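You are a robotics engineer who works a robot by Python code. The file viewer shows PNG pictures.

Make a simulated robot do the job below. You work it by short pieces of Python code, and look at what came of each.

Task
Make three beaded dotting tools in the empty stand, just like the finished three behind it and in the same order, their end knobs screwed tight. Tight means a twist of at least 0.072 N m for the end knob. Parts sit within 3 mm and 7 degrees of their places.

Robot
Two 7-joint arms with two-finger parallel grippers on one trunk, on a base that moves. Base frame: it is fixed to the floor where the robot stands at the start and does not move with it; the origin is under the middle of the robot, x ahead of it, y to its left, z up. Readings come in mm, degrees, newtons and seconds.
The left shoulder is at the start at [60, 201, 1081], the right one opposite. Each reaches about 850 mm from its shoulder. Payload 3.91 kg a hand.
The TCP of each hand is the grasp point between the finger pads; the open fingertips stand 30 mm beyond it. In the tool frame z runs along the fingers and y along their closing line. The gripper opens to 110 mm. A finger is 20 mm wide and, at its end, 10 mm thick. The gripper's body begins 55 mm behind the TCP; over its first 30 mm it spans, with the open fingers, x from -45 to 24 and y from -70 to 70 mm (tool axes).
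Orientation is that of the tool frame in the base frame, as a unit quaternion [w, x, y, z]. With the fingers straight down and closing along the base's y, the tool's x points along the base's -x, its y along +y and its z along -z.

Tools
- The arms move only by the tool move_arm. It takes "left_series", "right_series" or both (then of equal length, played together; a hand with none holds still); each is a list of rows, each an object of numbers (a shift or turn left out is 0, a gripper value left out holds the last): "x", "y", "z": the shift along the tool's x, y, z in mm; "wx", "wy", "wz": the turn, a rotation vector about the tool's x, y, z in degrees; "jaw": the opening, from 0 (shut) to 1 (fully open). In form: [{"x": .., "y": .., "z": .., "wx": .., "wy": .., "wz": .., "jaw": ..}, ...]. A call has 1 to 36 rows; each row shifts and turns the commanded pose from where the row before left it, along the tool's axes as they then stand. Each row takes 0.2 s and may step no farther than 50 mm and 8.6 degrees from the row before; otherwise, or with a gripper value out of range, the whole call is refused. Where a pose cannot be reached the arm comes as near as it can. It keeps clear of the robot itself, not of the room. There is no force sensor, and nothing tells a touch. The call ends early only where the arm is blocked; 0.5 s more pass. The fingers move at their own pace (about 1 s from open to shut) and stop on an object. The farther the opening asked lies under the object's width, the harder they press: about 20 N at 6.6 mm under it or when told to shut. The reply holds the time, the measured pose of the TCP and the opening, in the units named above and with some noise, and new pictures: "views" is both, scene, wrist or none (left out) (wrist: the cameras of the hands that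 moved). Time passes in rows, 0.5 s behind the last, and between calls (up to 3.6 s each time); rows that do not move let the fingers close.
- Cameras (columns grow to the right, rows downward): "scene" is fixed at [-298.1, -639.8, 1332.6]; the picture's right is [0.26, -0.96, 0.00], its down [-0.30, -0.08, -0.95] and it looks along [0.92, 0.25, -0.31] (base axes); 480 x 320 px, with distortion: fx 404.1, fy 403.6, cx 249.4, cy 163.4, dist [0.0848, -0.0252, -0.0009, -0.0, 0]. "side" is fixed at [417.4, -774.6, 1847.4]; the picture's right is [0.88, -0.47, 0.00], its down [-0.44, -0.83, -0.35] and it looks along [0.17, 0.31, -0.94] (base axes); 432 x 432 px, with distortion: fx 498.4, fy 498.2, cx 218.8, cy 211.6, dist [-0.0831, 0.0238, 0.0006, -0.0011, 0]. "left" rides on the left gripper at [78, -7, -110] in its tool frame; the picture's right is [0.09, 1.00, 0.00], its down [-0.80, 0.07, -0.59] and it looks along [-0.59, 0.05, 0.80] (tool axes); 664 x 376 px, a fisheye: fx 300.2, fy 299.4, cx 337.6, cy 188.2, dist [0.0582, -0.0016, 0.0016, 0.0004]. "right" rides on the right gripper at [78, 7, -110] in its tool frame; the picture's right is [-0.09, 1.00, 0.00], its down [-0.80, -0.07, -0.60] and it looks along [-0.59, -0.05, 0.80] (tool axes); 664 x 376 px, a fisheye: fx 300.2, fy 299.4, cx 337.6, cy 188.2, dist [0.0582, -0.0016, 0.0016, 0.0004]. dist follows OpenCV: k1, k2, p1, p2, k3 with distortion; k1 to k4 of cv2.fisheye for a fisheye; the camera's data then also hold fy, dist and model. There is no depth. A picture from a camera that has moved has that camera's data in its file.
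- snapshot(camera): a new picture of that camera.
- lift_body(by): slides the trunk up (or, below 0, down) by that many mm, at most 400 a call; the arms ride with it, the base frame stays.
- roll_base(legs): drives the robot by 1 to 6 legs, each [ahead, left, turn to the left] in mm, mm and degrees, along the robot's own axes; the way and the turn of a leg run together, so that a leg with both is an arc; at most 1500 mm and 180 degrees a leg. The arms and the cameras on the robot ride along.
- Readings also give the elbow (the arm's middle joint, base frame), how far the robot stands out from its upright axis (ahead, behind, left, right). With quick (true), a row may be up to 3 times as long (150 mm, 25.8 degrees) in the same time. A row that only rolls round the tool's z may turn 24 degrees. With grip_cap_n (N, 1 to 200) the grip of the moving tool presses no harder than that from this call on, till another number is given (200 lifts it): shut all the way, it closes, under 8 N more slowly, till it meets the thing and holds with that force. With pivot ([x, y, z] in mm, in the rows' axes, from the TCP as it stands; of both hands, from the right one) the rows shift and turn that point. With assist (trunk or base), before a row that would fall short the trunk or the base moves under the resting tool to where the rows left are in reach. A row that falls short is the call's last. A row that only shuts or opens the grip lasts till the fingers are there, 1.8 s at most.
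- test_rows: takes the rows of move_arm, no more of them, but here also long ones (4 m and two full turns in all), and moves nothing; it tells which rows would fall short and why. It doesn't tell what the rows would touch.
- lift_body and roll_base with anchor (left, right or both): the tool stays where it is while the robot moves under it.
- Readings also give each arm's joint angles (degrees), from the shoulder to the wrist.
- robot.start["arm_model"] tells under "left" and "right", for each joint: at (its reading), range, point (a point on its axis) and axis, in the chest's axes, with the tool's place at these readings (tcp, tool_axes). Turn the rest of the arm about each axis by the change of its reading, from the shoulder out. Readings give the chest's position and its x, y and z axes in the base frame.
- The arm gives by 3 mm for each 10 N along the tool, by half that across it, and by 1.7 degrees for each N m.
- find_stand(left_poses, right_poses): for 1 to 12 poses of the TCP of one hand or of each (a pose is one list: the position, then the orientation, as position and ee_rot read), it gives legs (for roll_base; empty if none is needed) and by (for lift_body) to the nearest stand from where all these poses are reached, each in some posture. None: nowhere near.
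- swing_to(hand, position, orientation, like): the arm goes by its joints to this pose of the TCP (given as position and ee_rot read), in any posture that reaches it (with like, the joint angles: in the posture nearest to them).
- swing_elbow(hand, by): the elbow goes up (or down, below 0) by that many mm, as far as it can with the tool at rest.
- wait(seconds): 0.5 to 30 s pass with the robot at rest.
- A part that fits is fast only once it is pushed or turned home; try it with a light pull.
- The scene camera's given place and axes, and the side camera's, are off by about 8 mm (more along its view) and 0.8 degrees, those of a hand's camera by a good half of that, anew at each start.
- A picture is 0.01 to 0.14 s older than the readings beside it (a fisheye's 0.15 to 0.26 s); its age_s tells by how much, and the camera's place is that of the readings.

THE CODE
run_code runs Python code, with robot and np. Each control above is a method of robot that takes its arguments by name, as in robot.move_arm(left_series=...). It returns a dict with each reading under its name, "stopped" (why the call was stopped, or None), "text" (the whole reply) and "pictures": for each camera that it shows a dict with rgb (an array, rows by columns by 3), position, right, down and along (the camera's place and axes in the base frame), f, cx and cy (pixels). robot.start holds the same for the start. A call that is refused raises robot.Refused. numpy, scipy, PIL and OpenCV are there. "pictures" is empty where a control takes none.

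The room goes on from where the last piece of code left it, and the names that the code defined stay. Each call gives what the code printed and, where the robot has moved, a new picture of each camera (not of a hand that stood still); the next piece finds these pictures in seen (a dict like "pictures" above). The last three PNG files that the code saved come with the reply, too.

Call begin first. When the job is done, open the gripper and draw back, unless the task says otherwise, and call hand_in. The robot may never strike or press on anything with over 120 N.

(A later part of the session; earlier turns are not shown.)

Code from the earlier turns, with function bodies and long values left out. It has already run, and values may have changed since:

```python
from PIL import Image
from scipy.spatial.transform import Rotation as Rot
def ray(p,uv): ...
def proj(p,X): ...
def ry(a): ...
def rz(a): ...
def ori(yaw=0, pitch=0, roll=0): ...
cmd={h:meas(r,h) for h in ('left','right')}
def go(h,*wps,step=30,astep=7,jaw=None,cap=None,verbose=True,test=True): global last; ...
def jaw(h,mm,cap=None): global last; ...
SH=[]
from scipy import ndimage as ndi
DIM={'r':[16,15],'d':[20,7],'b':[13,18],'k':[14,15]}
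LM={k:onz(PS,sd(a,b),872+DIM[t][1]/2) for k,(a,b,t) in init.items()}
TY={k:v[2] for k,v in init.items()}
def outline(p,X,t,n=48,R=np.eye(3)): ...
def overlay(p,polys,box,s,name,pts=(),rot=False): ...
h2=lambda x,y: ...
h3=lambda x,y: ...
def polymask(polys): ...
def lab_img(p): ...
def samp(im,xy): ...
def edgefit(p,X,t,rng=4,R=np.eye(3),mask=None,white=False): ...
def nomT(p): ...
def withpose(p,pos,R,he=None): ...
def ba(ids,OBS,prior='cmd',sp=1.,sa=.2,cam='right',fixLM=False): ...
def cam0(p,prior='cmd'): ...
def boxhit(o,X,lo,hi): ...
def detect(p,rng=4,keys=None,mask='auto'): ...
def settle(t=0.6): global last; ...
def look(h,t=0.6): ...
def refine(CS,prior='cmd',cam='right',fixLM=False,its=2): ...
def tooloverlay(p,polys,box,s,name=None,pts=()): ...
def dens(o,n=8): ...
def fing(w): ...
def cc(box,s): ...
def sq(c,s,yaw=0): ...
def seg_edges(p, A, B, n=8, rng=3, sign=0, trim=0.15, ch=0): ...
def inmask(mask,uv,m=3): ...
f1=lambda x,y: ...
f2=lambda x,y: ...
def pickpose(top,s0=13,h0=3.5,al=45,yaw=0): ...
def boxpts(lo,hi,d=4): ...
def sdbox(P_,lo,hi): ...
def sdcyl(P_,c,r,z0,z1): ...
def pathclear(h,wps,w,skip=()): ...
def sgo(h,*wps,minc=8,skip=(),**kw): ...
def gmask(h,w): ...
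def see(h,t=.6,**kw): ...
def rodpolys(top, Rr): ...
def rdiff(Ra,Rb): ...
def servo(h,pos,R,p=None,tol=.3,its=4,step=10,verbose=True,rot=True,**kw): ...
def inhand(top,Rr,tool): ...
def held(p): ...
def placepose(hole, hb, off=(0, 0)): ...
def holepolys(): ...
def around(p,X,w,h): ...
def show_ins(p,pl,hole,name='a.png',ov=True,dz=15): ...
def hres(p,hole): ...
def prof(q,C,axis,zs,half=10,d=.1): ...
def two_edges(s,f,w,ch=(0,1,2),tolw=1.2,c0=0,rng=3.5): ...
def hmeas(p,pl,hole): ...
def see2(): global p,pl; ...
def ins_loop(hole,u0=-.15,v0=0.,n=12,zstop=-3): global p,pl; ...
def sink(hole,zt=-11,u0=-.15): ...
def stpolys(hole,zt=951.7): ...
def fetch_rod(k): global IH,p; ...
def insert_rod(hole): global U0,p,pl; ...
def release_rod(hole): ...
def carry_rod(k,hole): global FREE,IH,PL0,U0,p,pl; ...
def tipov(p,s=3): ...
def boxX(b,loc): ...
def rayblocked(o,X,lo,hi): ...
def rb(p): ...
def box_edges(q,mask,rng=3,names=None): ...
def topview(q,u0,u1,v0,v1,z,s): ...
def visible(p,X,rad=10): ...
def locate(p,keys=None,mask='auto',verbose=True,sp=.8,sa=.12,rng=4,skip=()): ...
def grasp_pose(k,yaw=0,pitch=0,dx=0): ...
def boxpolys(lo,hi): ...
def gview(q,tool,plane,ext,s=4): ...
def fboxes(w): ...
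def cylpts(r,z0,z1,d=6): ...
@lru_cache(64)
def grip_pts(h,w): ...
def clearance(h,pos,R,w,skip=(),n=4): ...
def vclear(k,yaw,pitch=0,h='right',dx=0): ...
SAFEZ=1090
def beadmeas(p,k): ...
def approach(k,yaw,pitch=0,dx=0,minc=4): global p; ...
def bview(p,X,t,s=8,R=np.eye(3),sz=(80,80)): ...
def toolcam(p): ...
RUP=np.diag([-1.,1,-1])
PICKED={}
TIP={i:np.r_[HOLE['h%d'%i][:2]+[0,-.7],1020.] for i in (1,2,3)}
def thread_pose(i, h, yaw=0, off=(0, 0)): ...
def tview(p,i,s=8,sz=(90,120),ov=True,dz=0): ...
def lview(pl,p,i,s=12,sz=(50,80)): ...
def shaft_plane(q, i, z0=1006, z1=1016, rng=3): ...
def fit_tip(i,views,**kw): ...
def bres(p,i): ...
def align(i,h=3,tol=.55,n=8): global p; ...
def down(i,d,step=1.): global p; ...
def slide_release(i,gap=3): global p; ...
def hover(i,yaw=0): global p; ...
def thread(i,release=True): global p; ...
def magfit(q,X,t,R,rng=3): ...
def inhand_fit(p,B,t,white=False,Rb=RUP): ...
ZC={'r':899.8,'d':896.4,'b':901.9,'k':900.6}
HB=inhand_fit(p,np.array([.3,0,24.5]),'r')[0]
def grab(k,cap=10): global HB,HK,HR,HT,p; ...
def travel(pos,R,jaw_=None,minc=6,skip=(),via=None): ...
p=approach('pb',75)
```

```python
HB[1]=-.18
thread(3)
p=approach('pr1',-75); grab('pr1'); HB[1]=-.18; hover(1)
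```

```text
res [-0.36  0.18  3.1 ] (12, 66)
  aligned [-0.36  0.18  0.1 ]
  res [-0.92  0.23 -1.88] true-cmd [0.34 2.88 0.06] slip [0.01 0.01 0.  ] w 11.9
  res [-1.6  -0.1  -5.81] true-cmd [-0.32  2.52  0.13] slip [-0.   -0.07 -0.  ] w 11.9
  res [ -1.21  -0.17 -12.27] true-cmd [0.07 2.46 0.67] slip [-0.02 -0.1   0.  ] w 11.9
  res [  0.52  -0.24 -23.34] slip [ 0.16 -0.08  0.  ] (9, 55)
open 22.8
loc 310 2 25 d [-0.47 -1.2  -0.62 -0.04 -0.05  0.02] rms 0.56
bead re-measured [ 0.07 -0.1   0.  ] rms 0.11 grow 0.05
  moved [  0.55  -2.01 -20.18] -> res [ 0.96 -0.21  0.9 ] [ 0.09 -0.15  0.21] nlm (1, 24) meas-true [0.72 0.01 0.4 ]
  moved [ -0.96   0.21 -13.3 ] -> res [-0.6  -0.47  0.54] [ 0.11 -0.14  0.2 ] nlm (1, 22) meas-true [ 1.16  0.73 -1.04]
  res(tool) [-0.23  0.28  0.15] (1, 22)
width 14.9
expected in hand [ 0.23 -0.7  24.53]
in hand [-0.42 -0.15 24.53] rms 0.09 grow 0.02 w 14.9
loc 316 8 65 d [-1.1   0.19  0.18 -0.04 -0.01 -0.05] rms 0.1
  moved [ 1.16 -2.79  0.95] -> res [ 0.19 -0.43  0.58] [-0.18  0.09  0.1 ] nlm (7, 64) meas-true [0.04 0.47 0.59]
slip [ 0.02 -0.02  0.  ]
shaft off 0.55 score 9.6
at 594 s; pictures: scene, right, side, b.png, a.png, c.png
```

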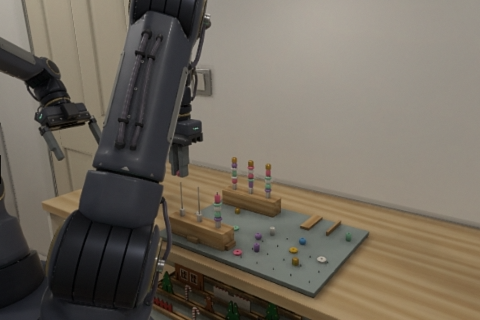

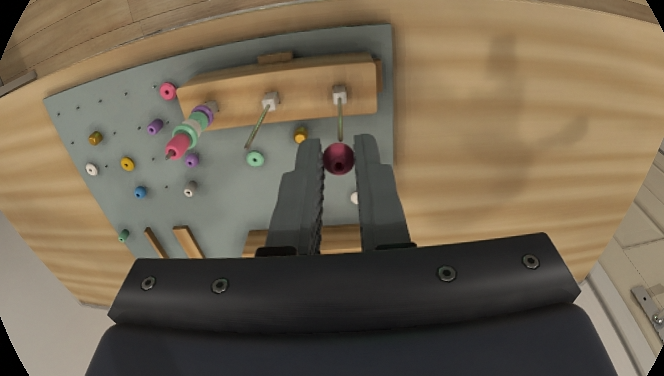

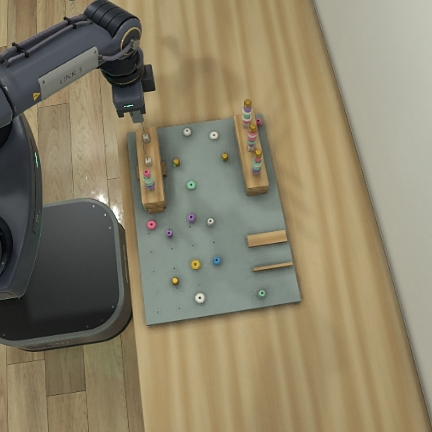

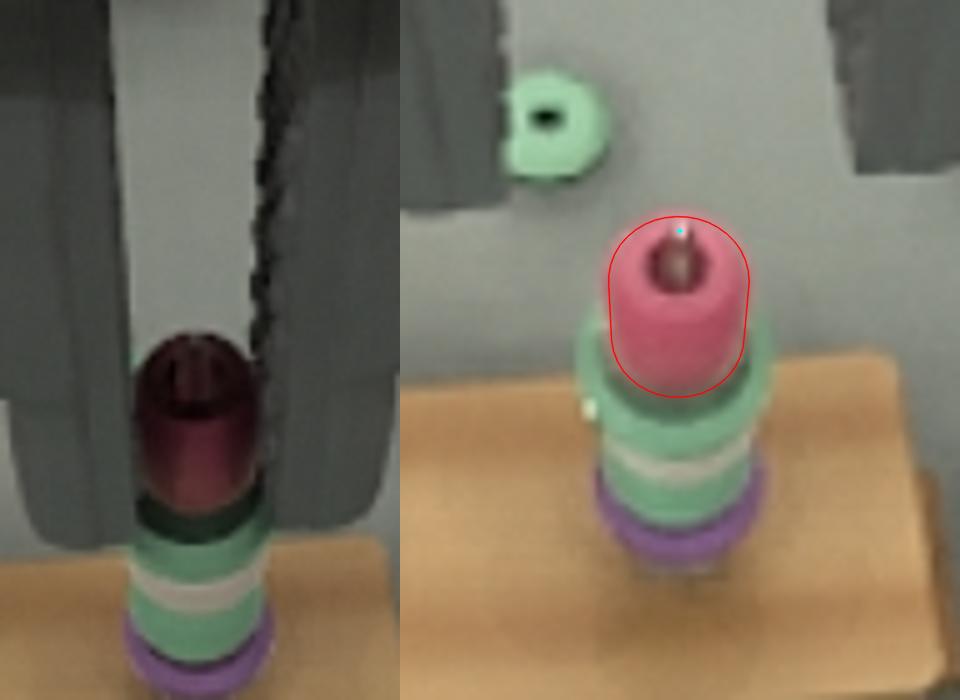

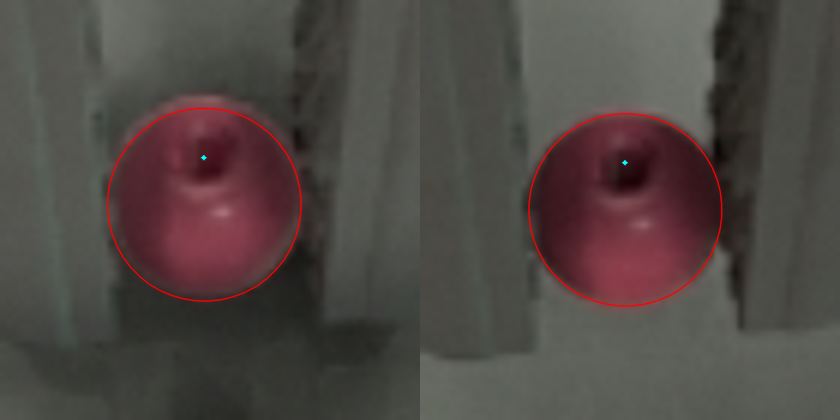

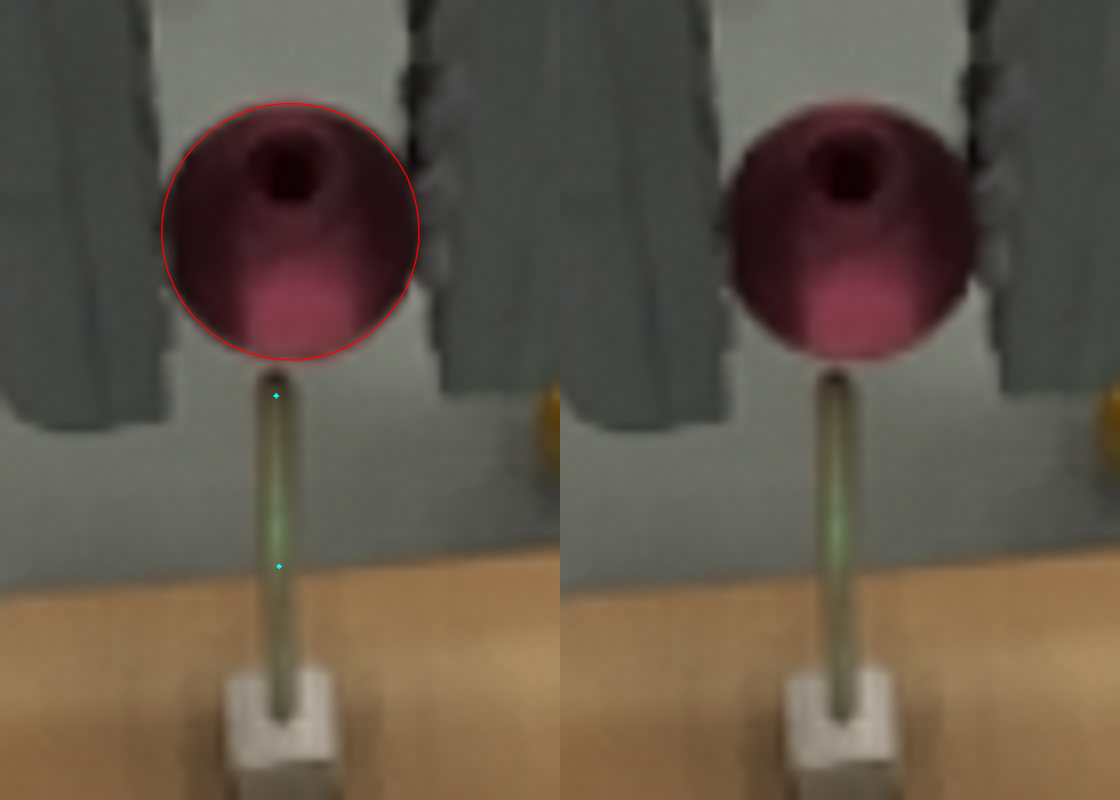

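```python
TIP[1][0]+=1.3; print(TIP)
thread(1)
print([(y,vclear('wd1',y)) for y in (-20,-10,0)])
p=approach('wd1',-10); grab('wd1'); HB[1]=-.18; hover(1)
```

```text
{1: array([ 568.13,  -73.13, 1020.  ]), 2: array([ 567.13, -128.76, 1020.  ]), 3: array([ 567.67, -183.4 , 1020.  ])}
  res [1.46 0.15 2.29] (8, 65)
  res [ 0.23 -0.16  3.06] (8, 65)
  aligned [ 0.23 -0.16  0.06]
  res [-0.27 -0.13 -0.84] true-cmd [0.15 2.14 0.84] slip [ 0.02 -0.01  0.  ] w 14.8
  res [ 0.17 -0.07 -6.  ] true-cmd [ 0.6   2.2  -0.32] slip [ 0.02 -0.02  0.  ] w 14.8
  res [  0.02   0.58 -11.99] true-cmd [0.44 2.85 0.69] slip [ 0.04 -0.03  0.  ] w 14.8
  res [  0.37   0.33 -32.53] slip [ 0.01 -0.02  0.  ] (6, 57)
  res [  1.07  -0.16 -52.6 ] slip [ 0.02 -0.04  0.  ] (6, 54)
  res [  0.96   0.01 -65.63] slip [ 0.05 -0.04  0.  ] (6, 48)
open 26.2
[(-20, (10.8, 'body', 'ft0')), (-10, (12.5, 'body', 'ft0')), (0, (12.1, 'body', 'ft0'))]
loc 328 8 26 d [-0.77 -0.33  0.64  0.16 -0.06  0.08] rms 0.15
bead re-measured [-0.13  0.11  0.  ] rms 0.54 grow -0.56
  moved [ -0.74  -4.34 -27.54] -> res [-1.07 -1.48  0.59] [ 0.16 -0.17  0.14] nlm (5, 23) meas-true [ 1.24 -0.8   0.91]
  moved [ 1.07  1.48 -5.59] -> res [0.54 0.29 0.4 ] [ 0.14 -0.11  0.14] nlm (5, 22) meas-true [ 1.54 -0.51 -0.  ]
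  res(tool) [-0.56 -0.64  1.07] (4, 19)
  res(tool) [-0.71 -0.19 -0.71] (5, 22)
  res(tool) [ 0.26 -0.71 -0.91] (5, 20)
  res(tool) [0.12 1.08 0.05] (4, 20)
  res(tool) [ 0.39 -0.09  0.29] (5, 19)
width 18.1
expected in hand [-0.72 -0.33 26.66]
in hand [-0.29 -0.14 26.66] rms 0.52 grow -0.11 w 18.1
loc 338 8 66 d [ 0.6   0.86 -0.05  0.04 -0.03 -0.14] rms 0.1
  moved [-1.45 -2.11 -0.69] -> res [-0.56  0.16 -0.17] [-0.4  -0.02 -0.29] nlm (8, 66) meas-true [ 1.27 -1.19  0.31]
slip [0.01 0.01 0.  ]
shaft off -0.40 score 11.5
at 635 s; pictures: scene, right, side, b.png, a.png, c.png
```

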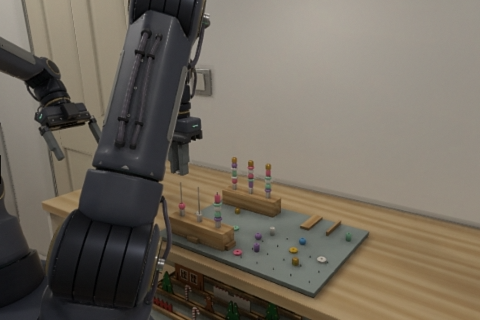

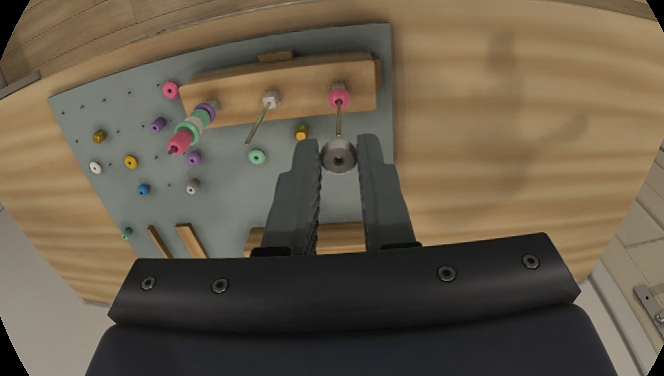

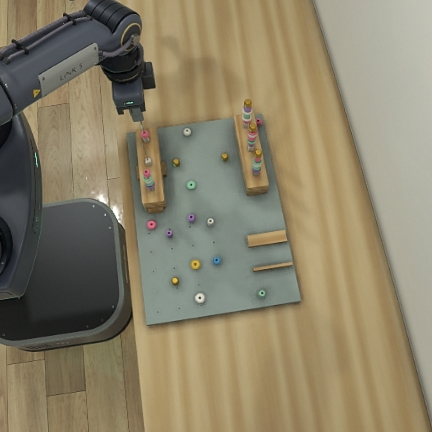

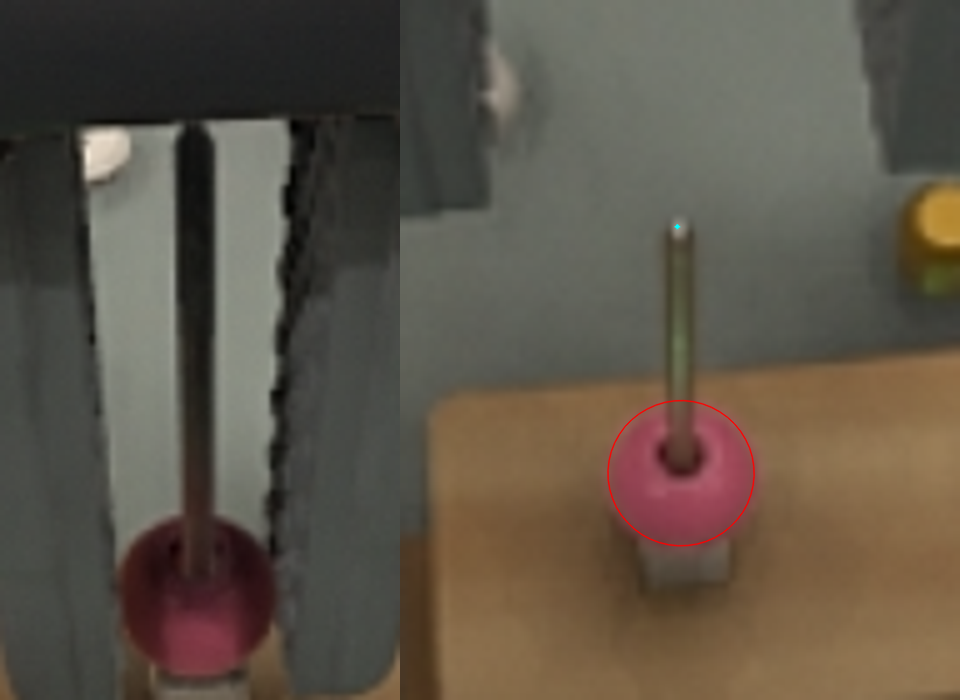

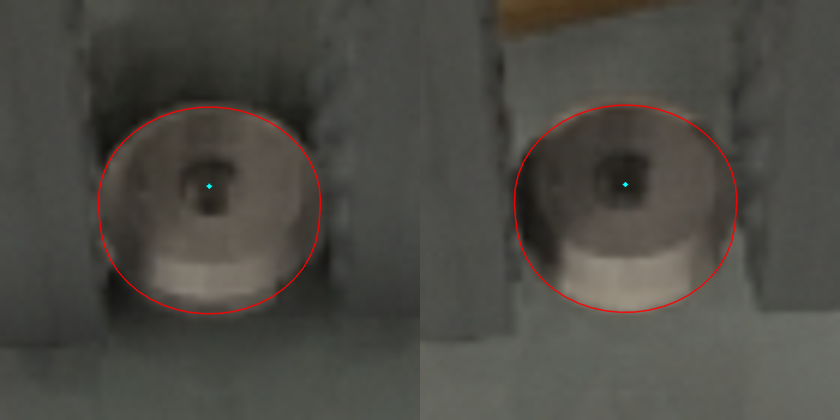

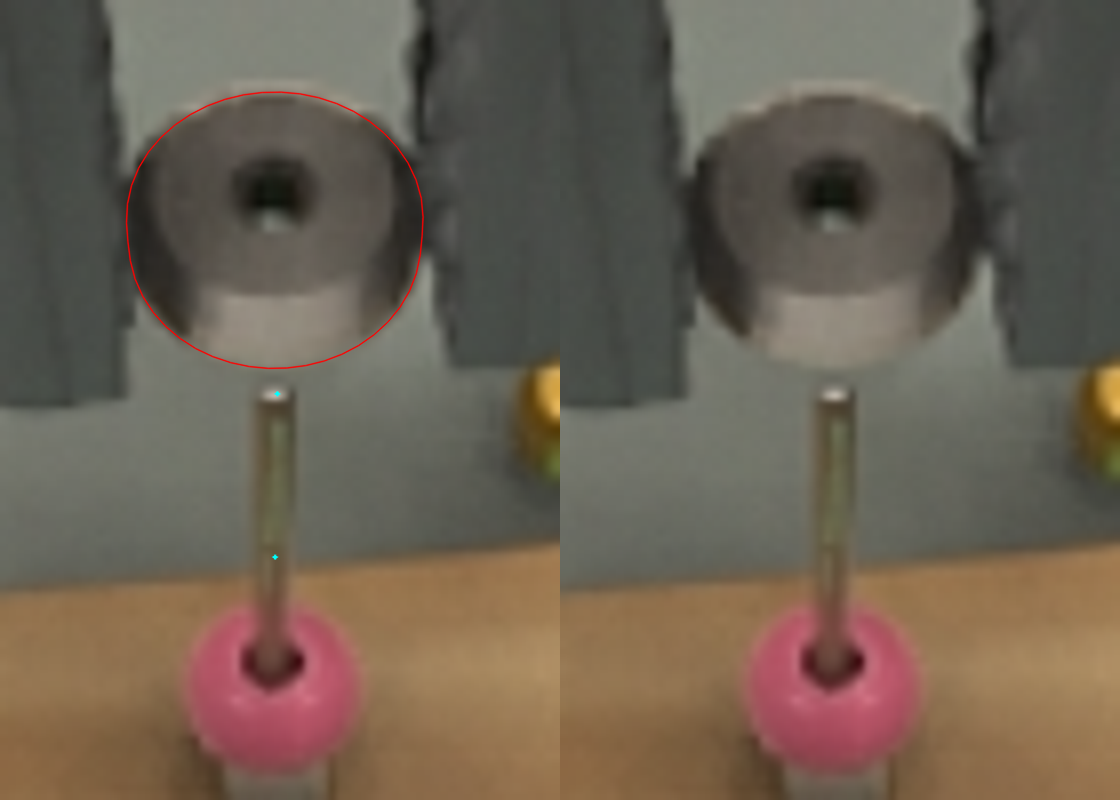

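```python
HB[0]=-.62
thread(1)
p=approach('gb',75); grab('gb'); HB[1]=-.18; hover(1)
```

```text
res [-0.02 -0.93  2.72] (8, 61)
  res [-0.25  0.44  2.32] (9, 61)
  aligned [-0.25  0.44 -0.68]
  res [ 1.67  0.24 -2.63] true-cmd [ 1.45  2.36 -0.53] slip [ 0.34 -0.03  0.  ] w 18.1
  res [ 1.09 -0.33 -7.09] true-cmd [ 0.89  1.78 -0.98] slip [ 0.34 -0.    0.  ] w 18.1
  res [  0.03   0.64 -14.17] true-cmd [-0.19  2.75 -1.06] slip [ 0.35 -0.02  0.  ] w 18.1
  res [  0.18   0.03 -33.38] slip [0.33 0.01 0.  ] (6, 56)
  res [  0.15   0.3  -49.92] slip [0.3  0.03 0.  ] (7, 54)
  res [  0.94  -0.   -51.78] slip [0.31 0.07 0.  ] (6, 49)
open 28.2
loc 350 6 29 d [ 0.99  0.39 -0.93  0.01 -0.12 -0.11] rms 0.07
bead re-measured [-0.14  0.13  0.  ] rms 0.12 grow 0.05
  moved [ -1.27  -4.36 -18.57] -> res [ 0.97 -1.41 -1.14] [0.   0.06 0.19] nlm (5, 28) meas-true [-0.78  0.25  0.04]
  moved [ -0.97   1.41 -14.86] -> res [-0.83 -0.87 -0.35] [0.   0.06 0.18] nlm (5, 21) meas-true [-0.71 -0.8   0.85]
  res(tool) [-0.21 -0.29 -0.6 ] (5, 19)
  res(tool) [-0.21 -0.29 -0.62] (5, 16)
  res(tool) [-0.49  0.23  0.03] (5, 22)
width 12.5
expected in hand [ 0.18  0.17 24.74]
in hand [-0.   -0.01 24.74] rms 0.48 grow 0.14 w 12.1
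loc 358 7 67 d [ 1.55  0.83 -0.37  0.04 -0.02 -0.03] rms 0.1
  moved [ 1.67 -0.32  1.41] -> res [0.8  1.18 0.03] [-0.06 -0.15 -0.27] nlm (7, 68) meas-true [-0.2   0.09 -0.56]
slip [-0.01 -0.06  0.  ]
shaft off 0.40 score 14.0
at 678 s; pictures: scene, right, side, b.png, a.png, c.png
```

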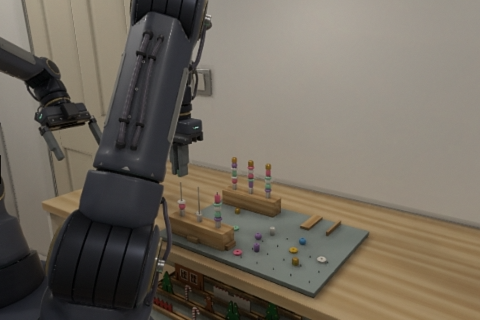

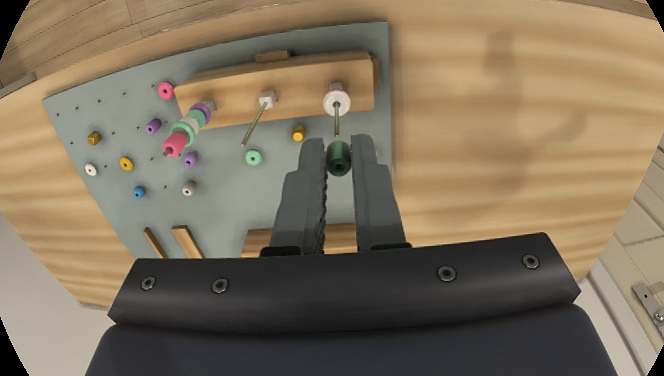

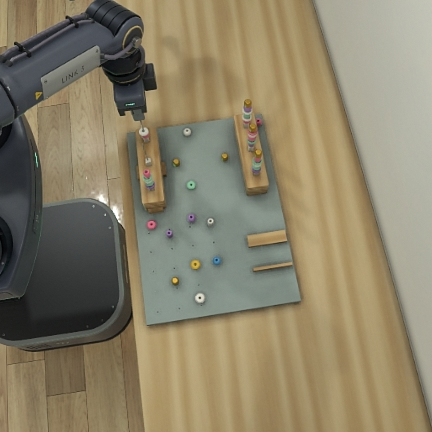

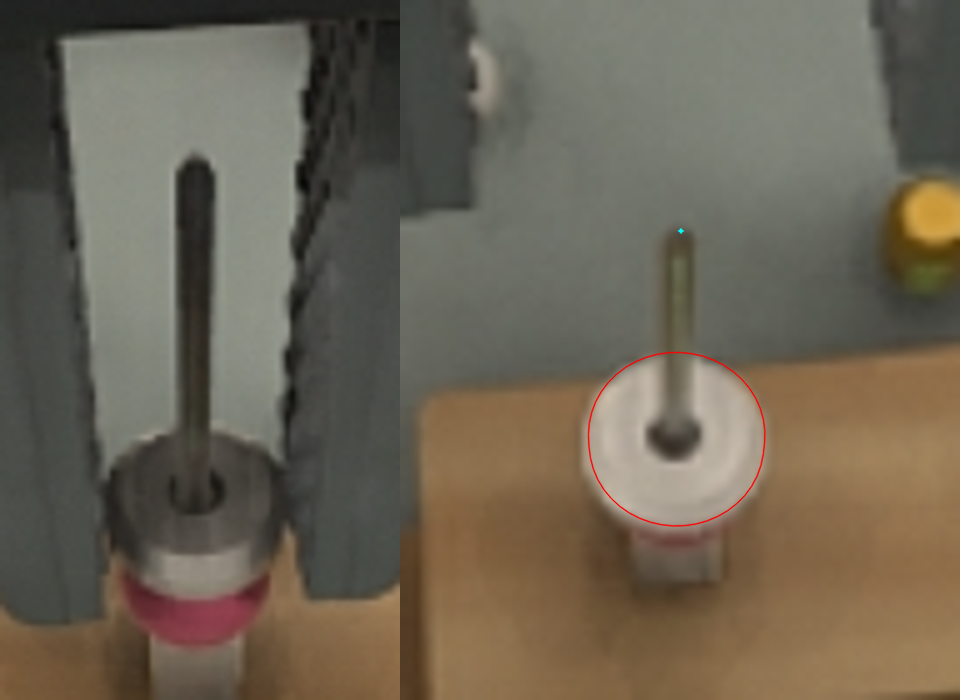

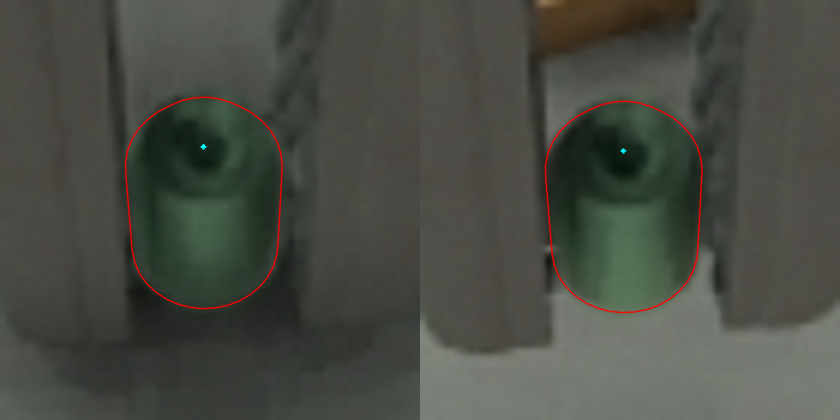

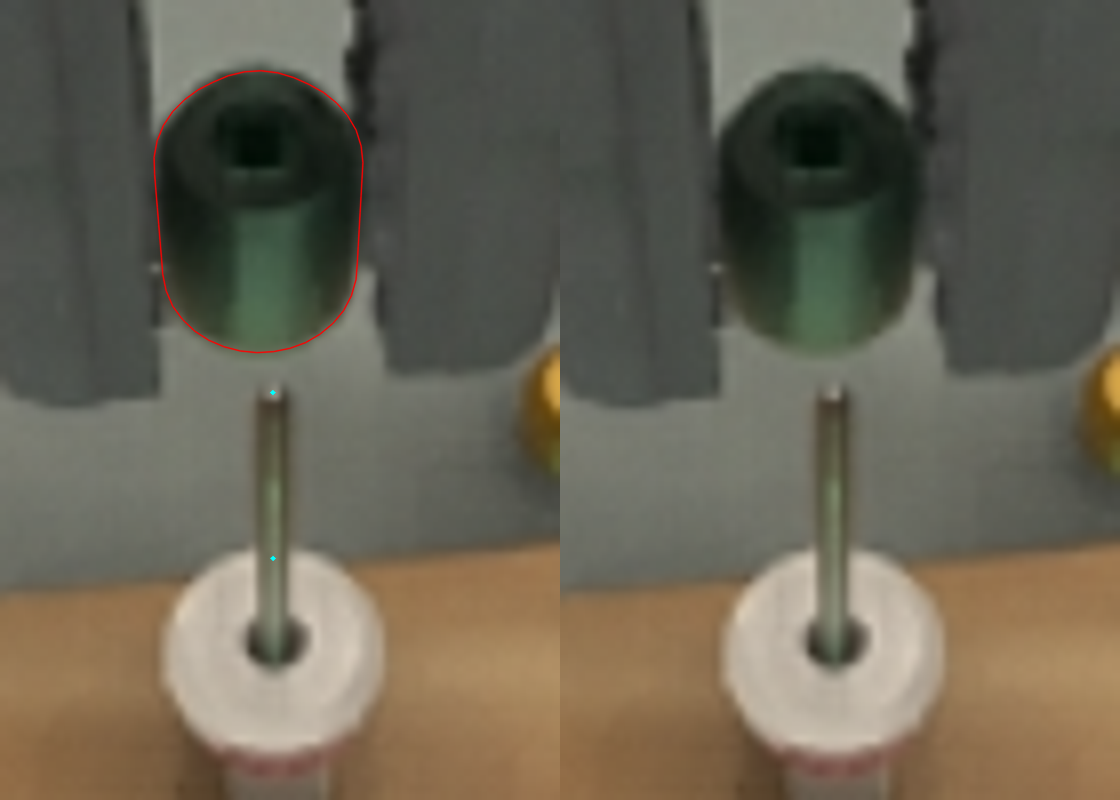

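```python
thread(1)
p=approach('wd2',90); grab('wd2'); HB[1]=-.18; hover(1)
```

```text
res [0.   0.08 3.31] (7, 67)
  aligned [0.   0.08 0.31]
  res [ 0.1   0.21 -1.99] true-cmd [ 0.17  2.47 -1.07] slip [-0.03 -0.05 -0.  ] w 12.1
  res [-1.05  0.26 -4.87] true-cmd [-0.98  2.54  0.05] slip [-0.   -0.04  0.  ] w 12.1
  res [ -0.24   0.53 -12.1 ] true-cmd [-0.17  2.78 -0.17] slip [-0.   -0.04  0.  ] w 12.1
  res [ -0.01  -0.52 -31.39] slip [ 0.09 -0.03  0.  ] (6, 62)
  res [ -0.43  -0.36 -44.89] slip [ 0.23 -0.04  0.  ] (5, 61)
open 23.3
loc 368 1 44 d [ 1.09 -0.96  1.16  0.05  0.   -0.02] rms 0.24
bead re-measured [-0.39 -0.13  0.  ] rms 0.24 grow -0.68
  moved [ -1.34  -1.01 -29.76] -> res [-0.1  -0.58  0.07] [0.21 0.18 0.24] nlm (1, 42) meas-true [-0.97 -0.58  0.03]
  moved [ 0.1   0.58 -5.07] -> res [ 0.31 -0.41 -0.13] [0.29 0.21 0.19] nlm (0, 41) meas-true [-0.23  1.36  0.33]
  res(tool) [-0.57  0.71  0.42] (0, 41)
  res(tool) [-0.81 -0.27 -0.03] (0, 40)
width 17.8
expected in hand [ 0.52  0.56 27.1 ]
in hand [ 1.12 -0.27 27.1 ] rms 0.33 grow -0.20 w 17.8
loc 375 6 69 d [ 0.28 -0.44 -0.89  0.04  0.06 -0.01] rms 0.09
  moved [-0.19 -0.72  0.29] -> res [-0.01  0.58 -0.47] [-0.15 -0.26 -0.25] nlm (6, 70) meas-true [-0.02 -0.46  0.47]
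slip [-0.14 -0.    0.  ]
shaft off -0.15 score 12.8
at 718 s; pictures: scene, right, side, b.png, a.png, c.png
```

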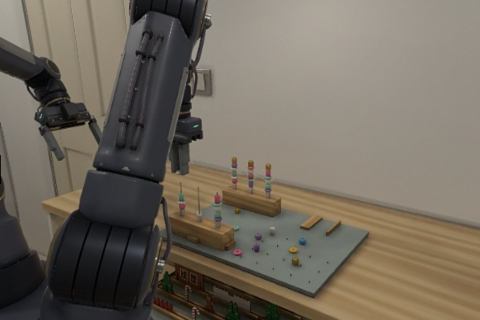

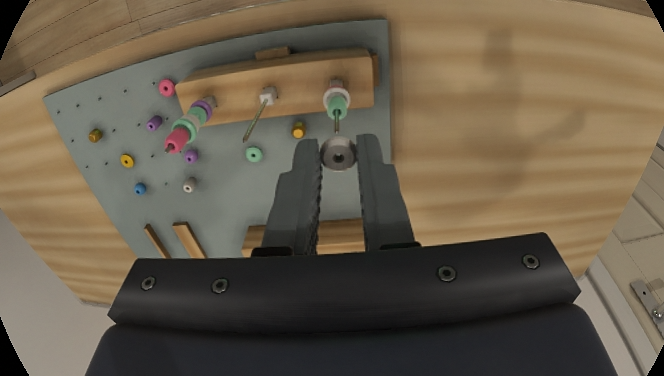

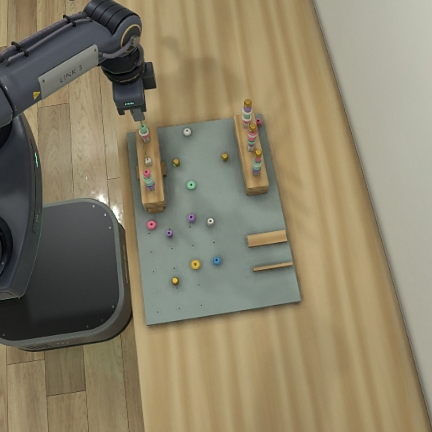

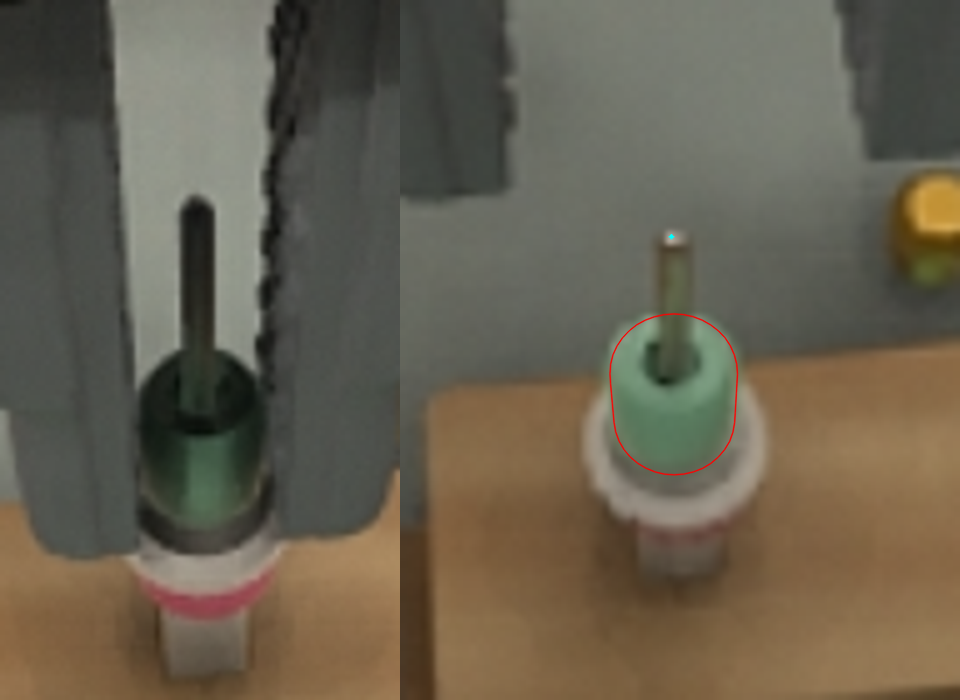

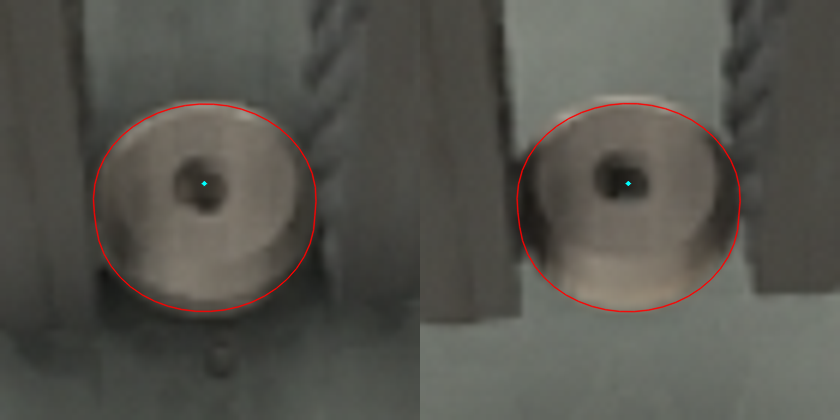

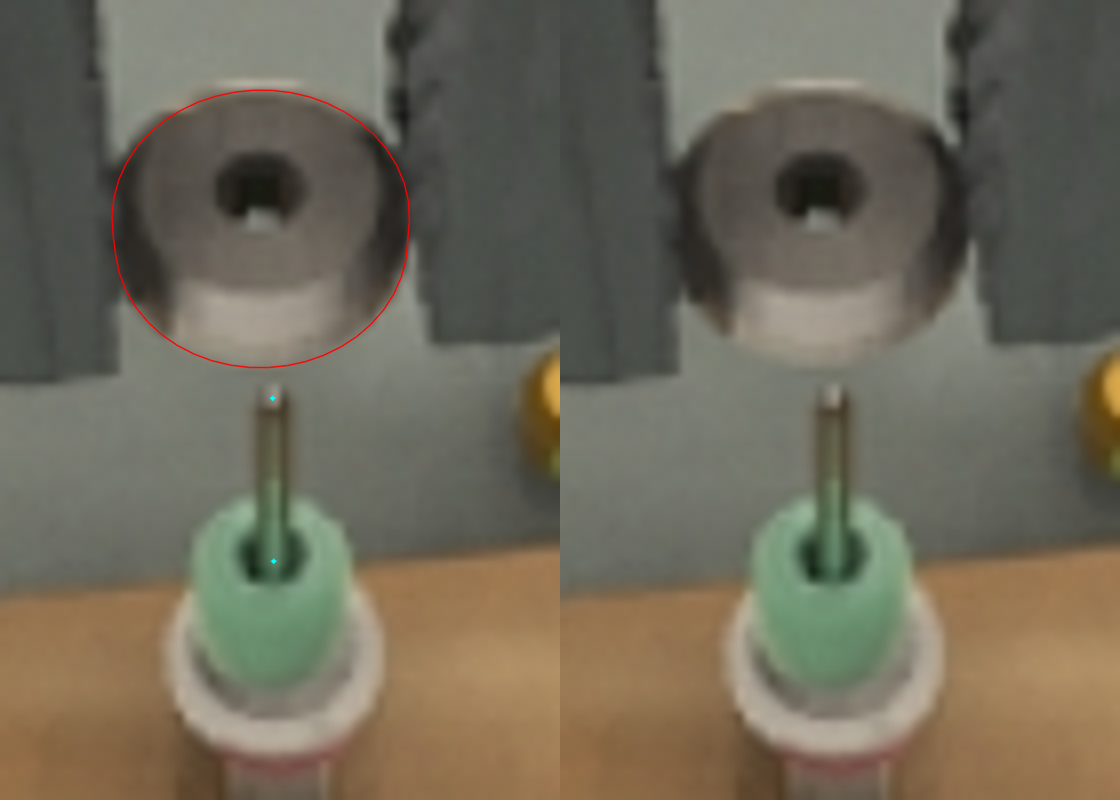

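```python
HB[0]=.65
thread(1)
print([(y,vclear('ur',y)) for y in (65,75,85)])
p=approach('ur',75); grab('ur'); HB[1]=-.18; hover(1)
```

```text
res [-0.76  0.18  2.69] (6, 68)
  res [-0.7   0.33  2.67] (6, 68)
  res [ 0.95 -0.52  2.35] (6, 68)
  res [0.43 0.67 2.85] (6, 68)
  res [ 0.43 -0.19  3.07] (6, 68)
  aligned [ 0.43 -0.19  0.07]
  res [-0.12 -0.83 -1.31] true-cmd [-0.08  2.19 -0.21] slip [ 0.33 -0.01  0.  ] w 17.8
  res [ 0.51 -0.75 -5.75] true-cmd [ 0.57  2.26 -0.66] slip [ 0.33 -0.02  0.  ] w 17.8
  res [  1.15  -0.65 -12.25] true-cmd [ 1.22  2.36 -0.16] slip [0.27 0.   0.  ] w 17.8
  res [ -1.11  -0.61 -26.02] slip [0.18 0.   0.  ] (4, 60)
open 27.6
[(65, (10.2, 'finger', 'pin632_0')), (75, (11.1, 'finger', 'wb')), (85, (8.9, 'finger', 'pin632_0'))]
loc 388 3 26 d [ 0.17 -0.07  1.1   0.06  0.05  0.  ] rms 0.22
bead re-measured [ 0.18 -0.01  0.  ] rms 0.17 grow -0.09
  moved [ -0.73  -4.63 -20.4 ] -> res [ 0.04 -2.28 -0.16] [ 0.41  0.14 -0.17] nlm (3, 24) meas-true [-0.27 -0.1   0.16]
  moved [ -0.04   2.28 -12.24] -> res [-0.17 -1.29 -0.16] [ 0.39  0.13 -0.15] nlm (3, 21) meas-true [-0.37  0.71  0.66]
  res(tool) [-0.16  0.9  -0.5 ] (3, 20)
  res(tool) [-1.    0.19 -0.83] (3, 21)
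  res(tool) [ 0.   -1.4  -0.04] (2, 20)
  res(tool) [ 0.03  0.16 -0.35] (3, 20)
width 15.5
expected in hand [ 0.18  0.07 24.8 ]
in hand [-0.26 -0.23 24.8 ] rms 0.14 grow 0.05 w 15.4
loc 397 6 69 d [-0.12  0.84 -0.12 -0.15  0.08  0.02] rms 0.4
  moved [ 0.79 -0.99  0.22] -> res [ 0.43  0.48 -0.38] [-0.21 -0.01 -0.05] nlm (5, 69) meas-true [-0.64  0.15 -0.72]
slip [ 0.01 -0.03  0.  ]
shaft off -0.15 score 25.4
at 760 s; pictures: scene, right, side, b.png, a.png, c.png
```

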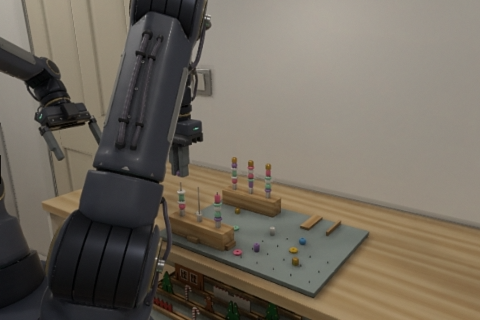

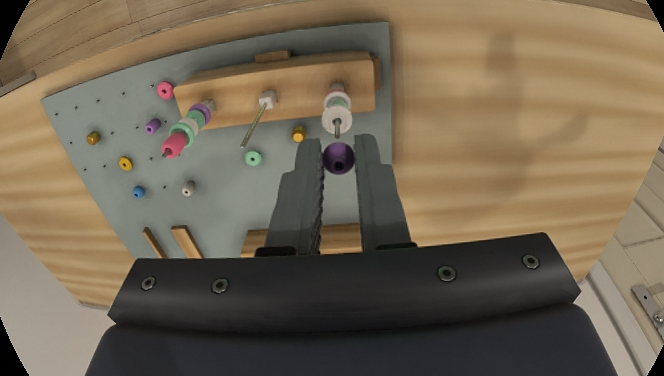

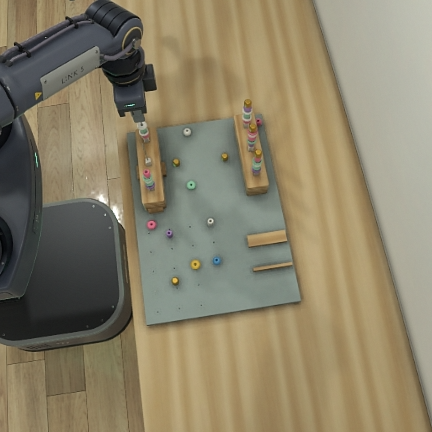

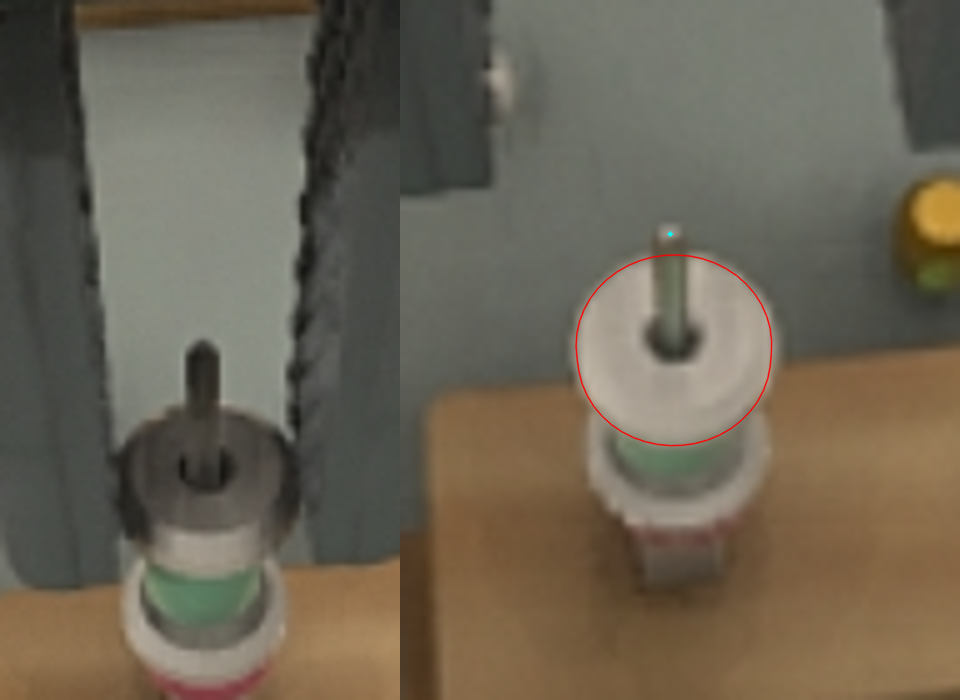

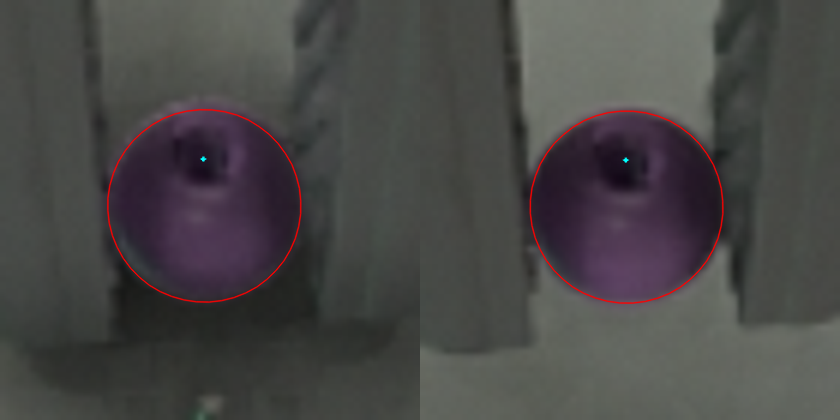

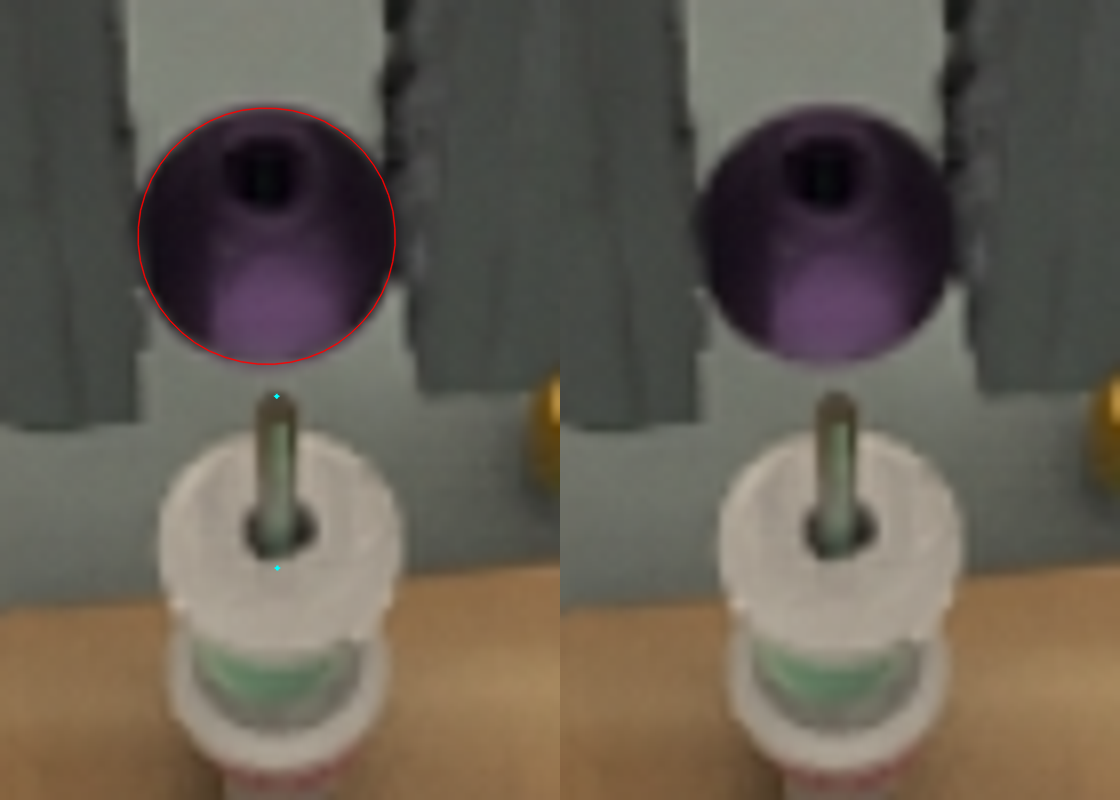

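```python
thread(1)
print([(y,vclear('ub',y)) for y in (80,90,100)])
p=approach('ub',90); grab('ub'); HB[1]=-.18; hover(2)
```

```text
res [-0.69  0.87  2.93] (5, 69)
  res [0.18 0.6  3.29] (5, 69)
  aligned [0.18 0.6  0.29]
  res [-0.    1.83 -2.24] true-cmd [-0.26  4.26 -1.84] slip [ 0.02 -0.02  0.  ] w 15.4
  res [ 1.17  0.86 -5.18] true-cmd [ 0.93  3.27 -0.77] slip [-0.01 -0.02  0.  ] w 15.4
  res [  0.1    0.25 -11.99] true-cmd [-0.15  2.67 -0.58] slip [0.05 0.   0.  ] w 15.4
  res [  0.92   0.43 -19.82] slip [ 0.02 -0.03  0.  ] (4, 65)
open 26.3
[(80, (8.1, 'finger', 'pin590_0')), (90, (8.1, 'finger', 'pin590_0')), (100, (6.0, 'finger', 'pin590_0'))]
loc 407 1 32 d [-0.58 -0.61  0.59 -0.04  0.03  0.05] rms 0.05
bead re-measured [-0.04 -0.4   0.  ] rms 0.17 grow -0.18
  moved [ -1.14  -0.99 -16.99] -> res [-0.26  0.51  0.8 ] [-0.32 -0.06  0.02] nlm (2, 28) meas-true [1.12 0.25 1.7 ]
  moved [  0.26  -0.51 -16.8 ] -> res [-0.79  1.26  0.59] [-0.35 -0.08  0.05] nlm (2, 25) meas-true [0.02 0.51 0.61]
  res(tool) [-0.51 -1.37  0.15] (2, 24)
  res(tool) [ 0.18 -0.63 -0.32] (2, 24)
  res(tool) [ 0.18 -0.61 -0.29] (2, 24)
  res(tool) [ 0.3  -0.68  0.37] (2, 24)
  res(tool) [0.18 0.46 0.5 ] (2, 24)
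  res(tool) [0.3  0.38 0.11] (2, 24)
width 11.7
expected in hand [-0.55  0.01 25.22]
in hand [-0.51  0.   25.22] rms 0.30 grow 0.11 w 11.8
loc 418 6 70 d [-0.12  1.15  1.37  0.01 -0.05 -0.08] rms 0.19
  moved [-1.52 -3.11  2.15] -> res [-0.14 -0.33  0.51] [-0.35  0.01  0.19] nlm (6, 72) meas-true [-0.8  -0.32  0.17]
slip [-0.01 -0.07  0.  ]
shaft off 0.55 score 13.2
at 801 s; pictures: scene, right, side, b.png, a.png, c.png
```

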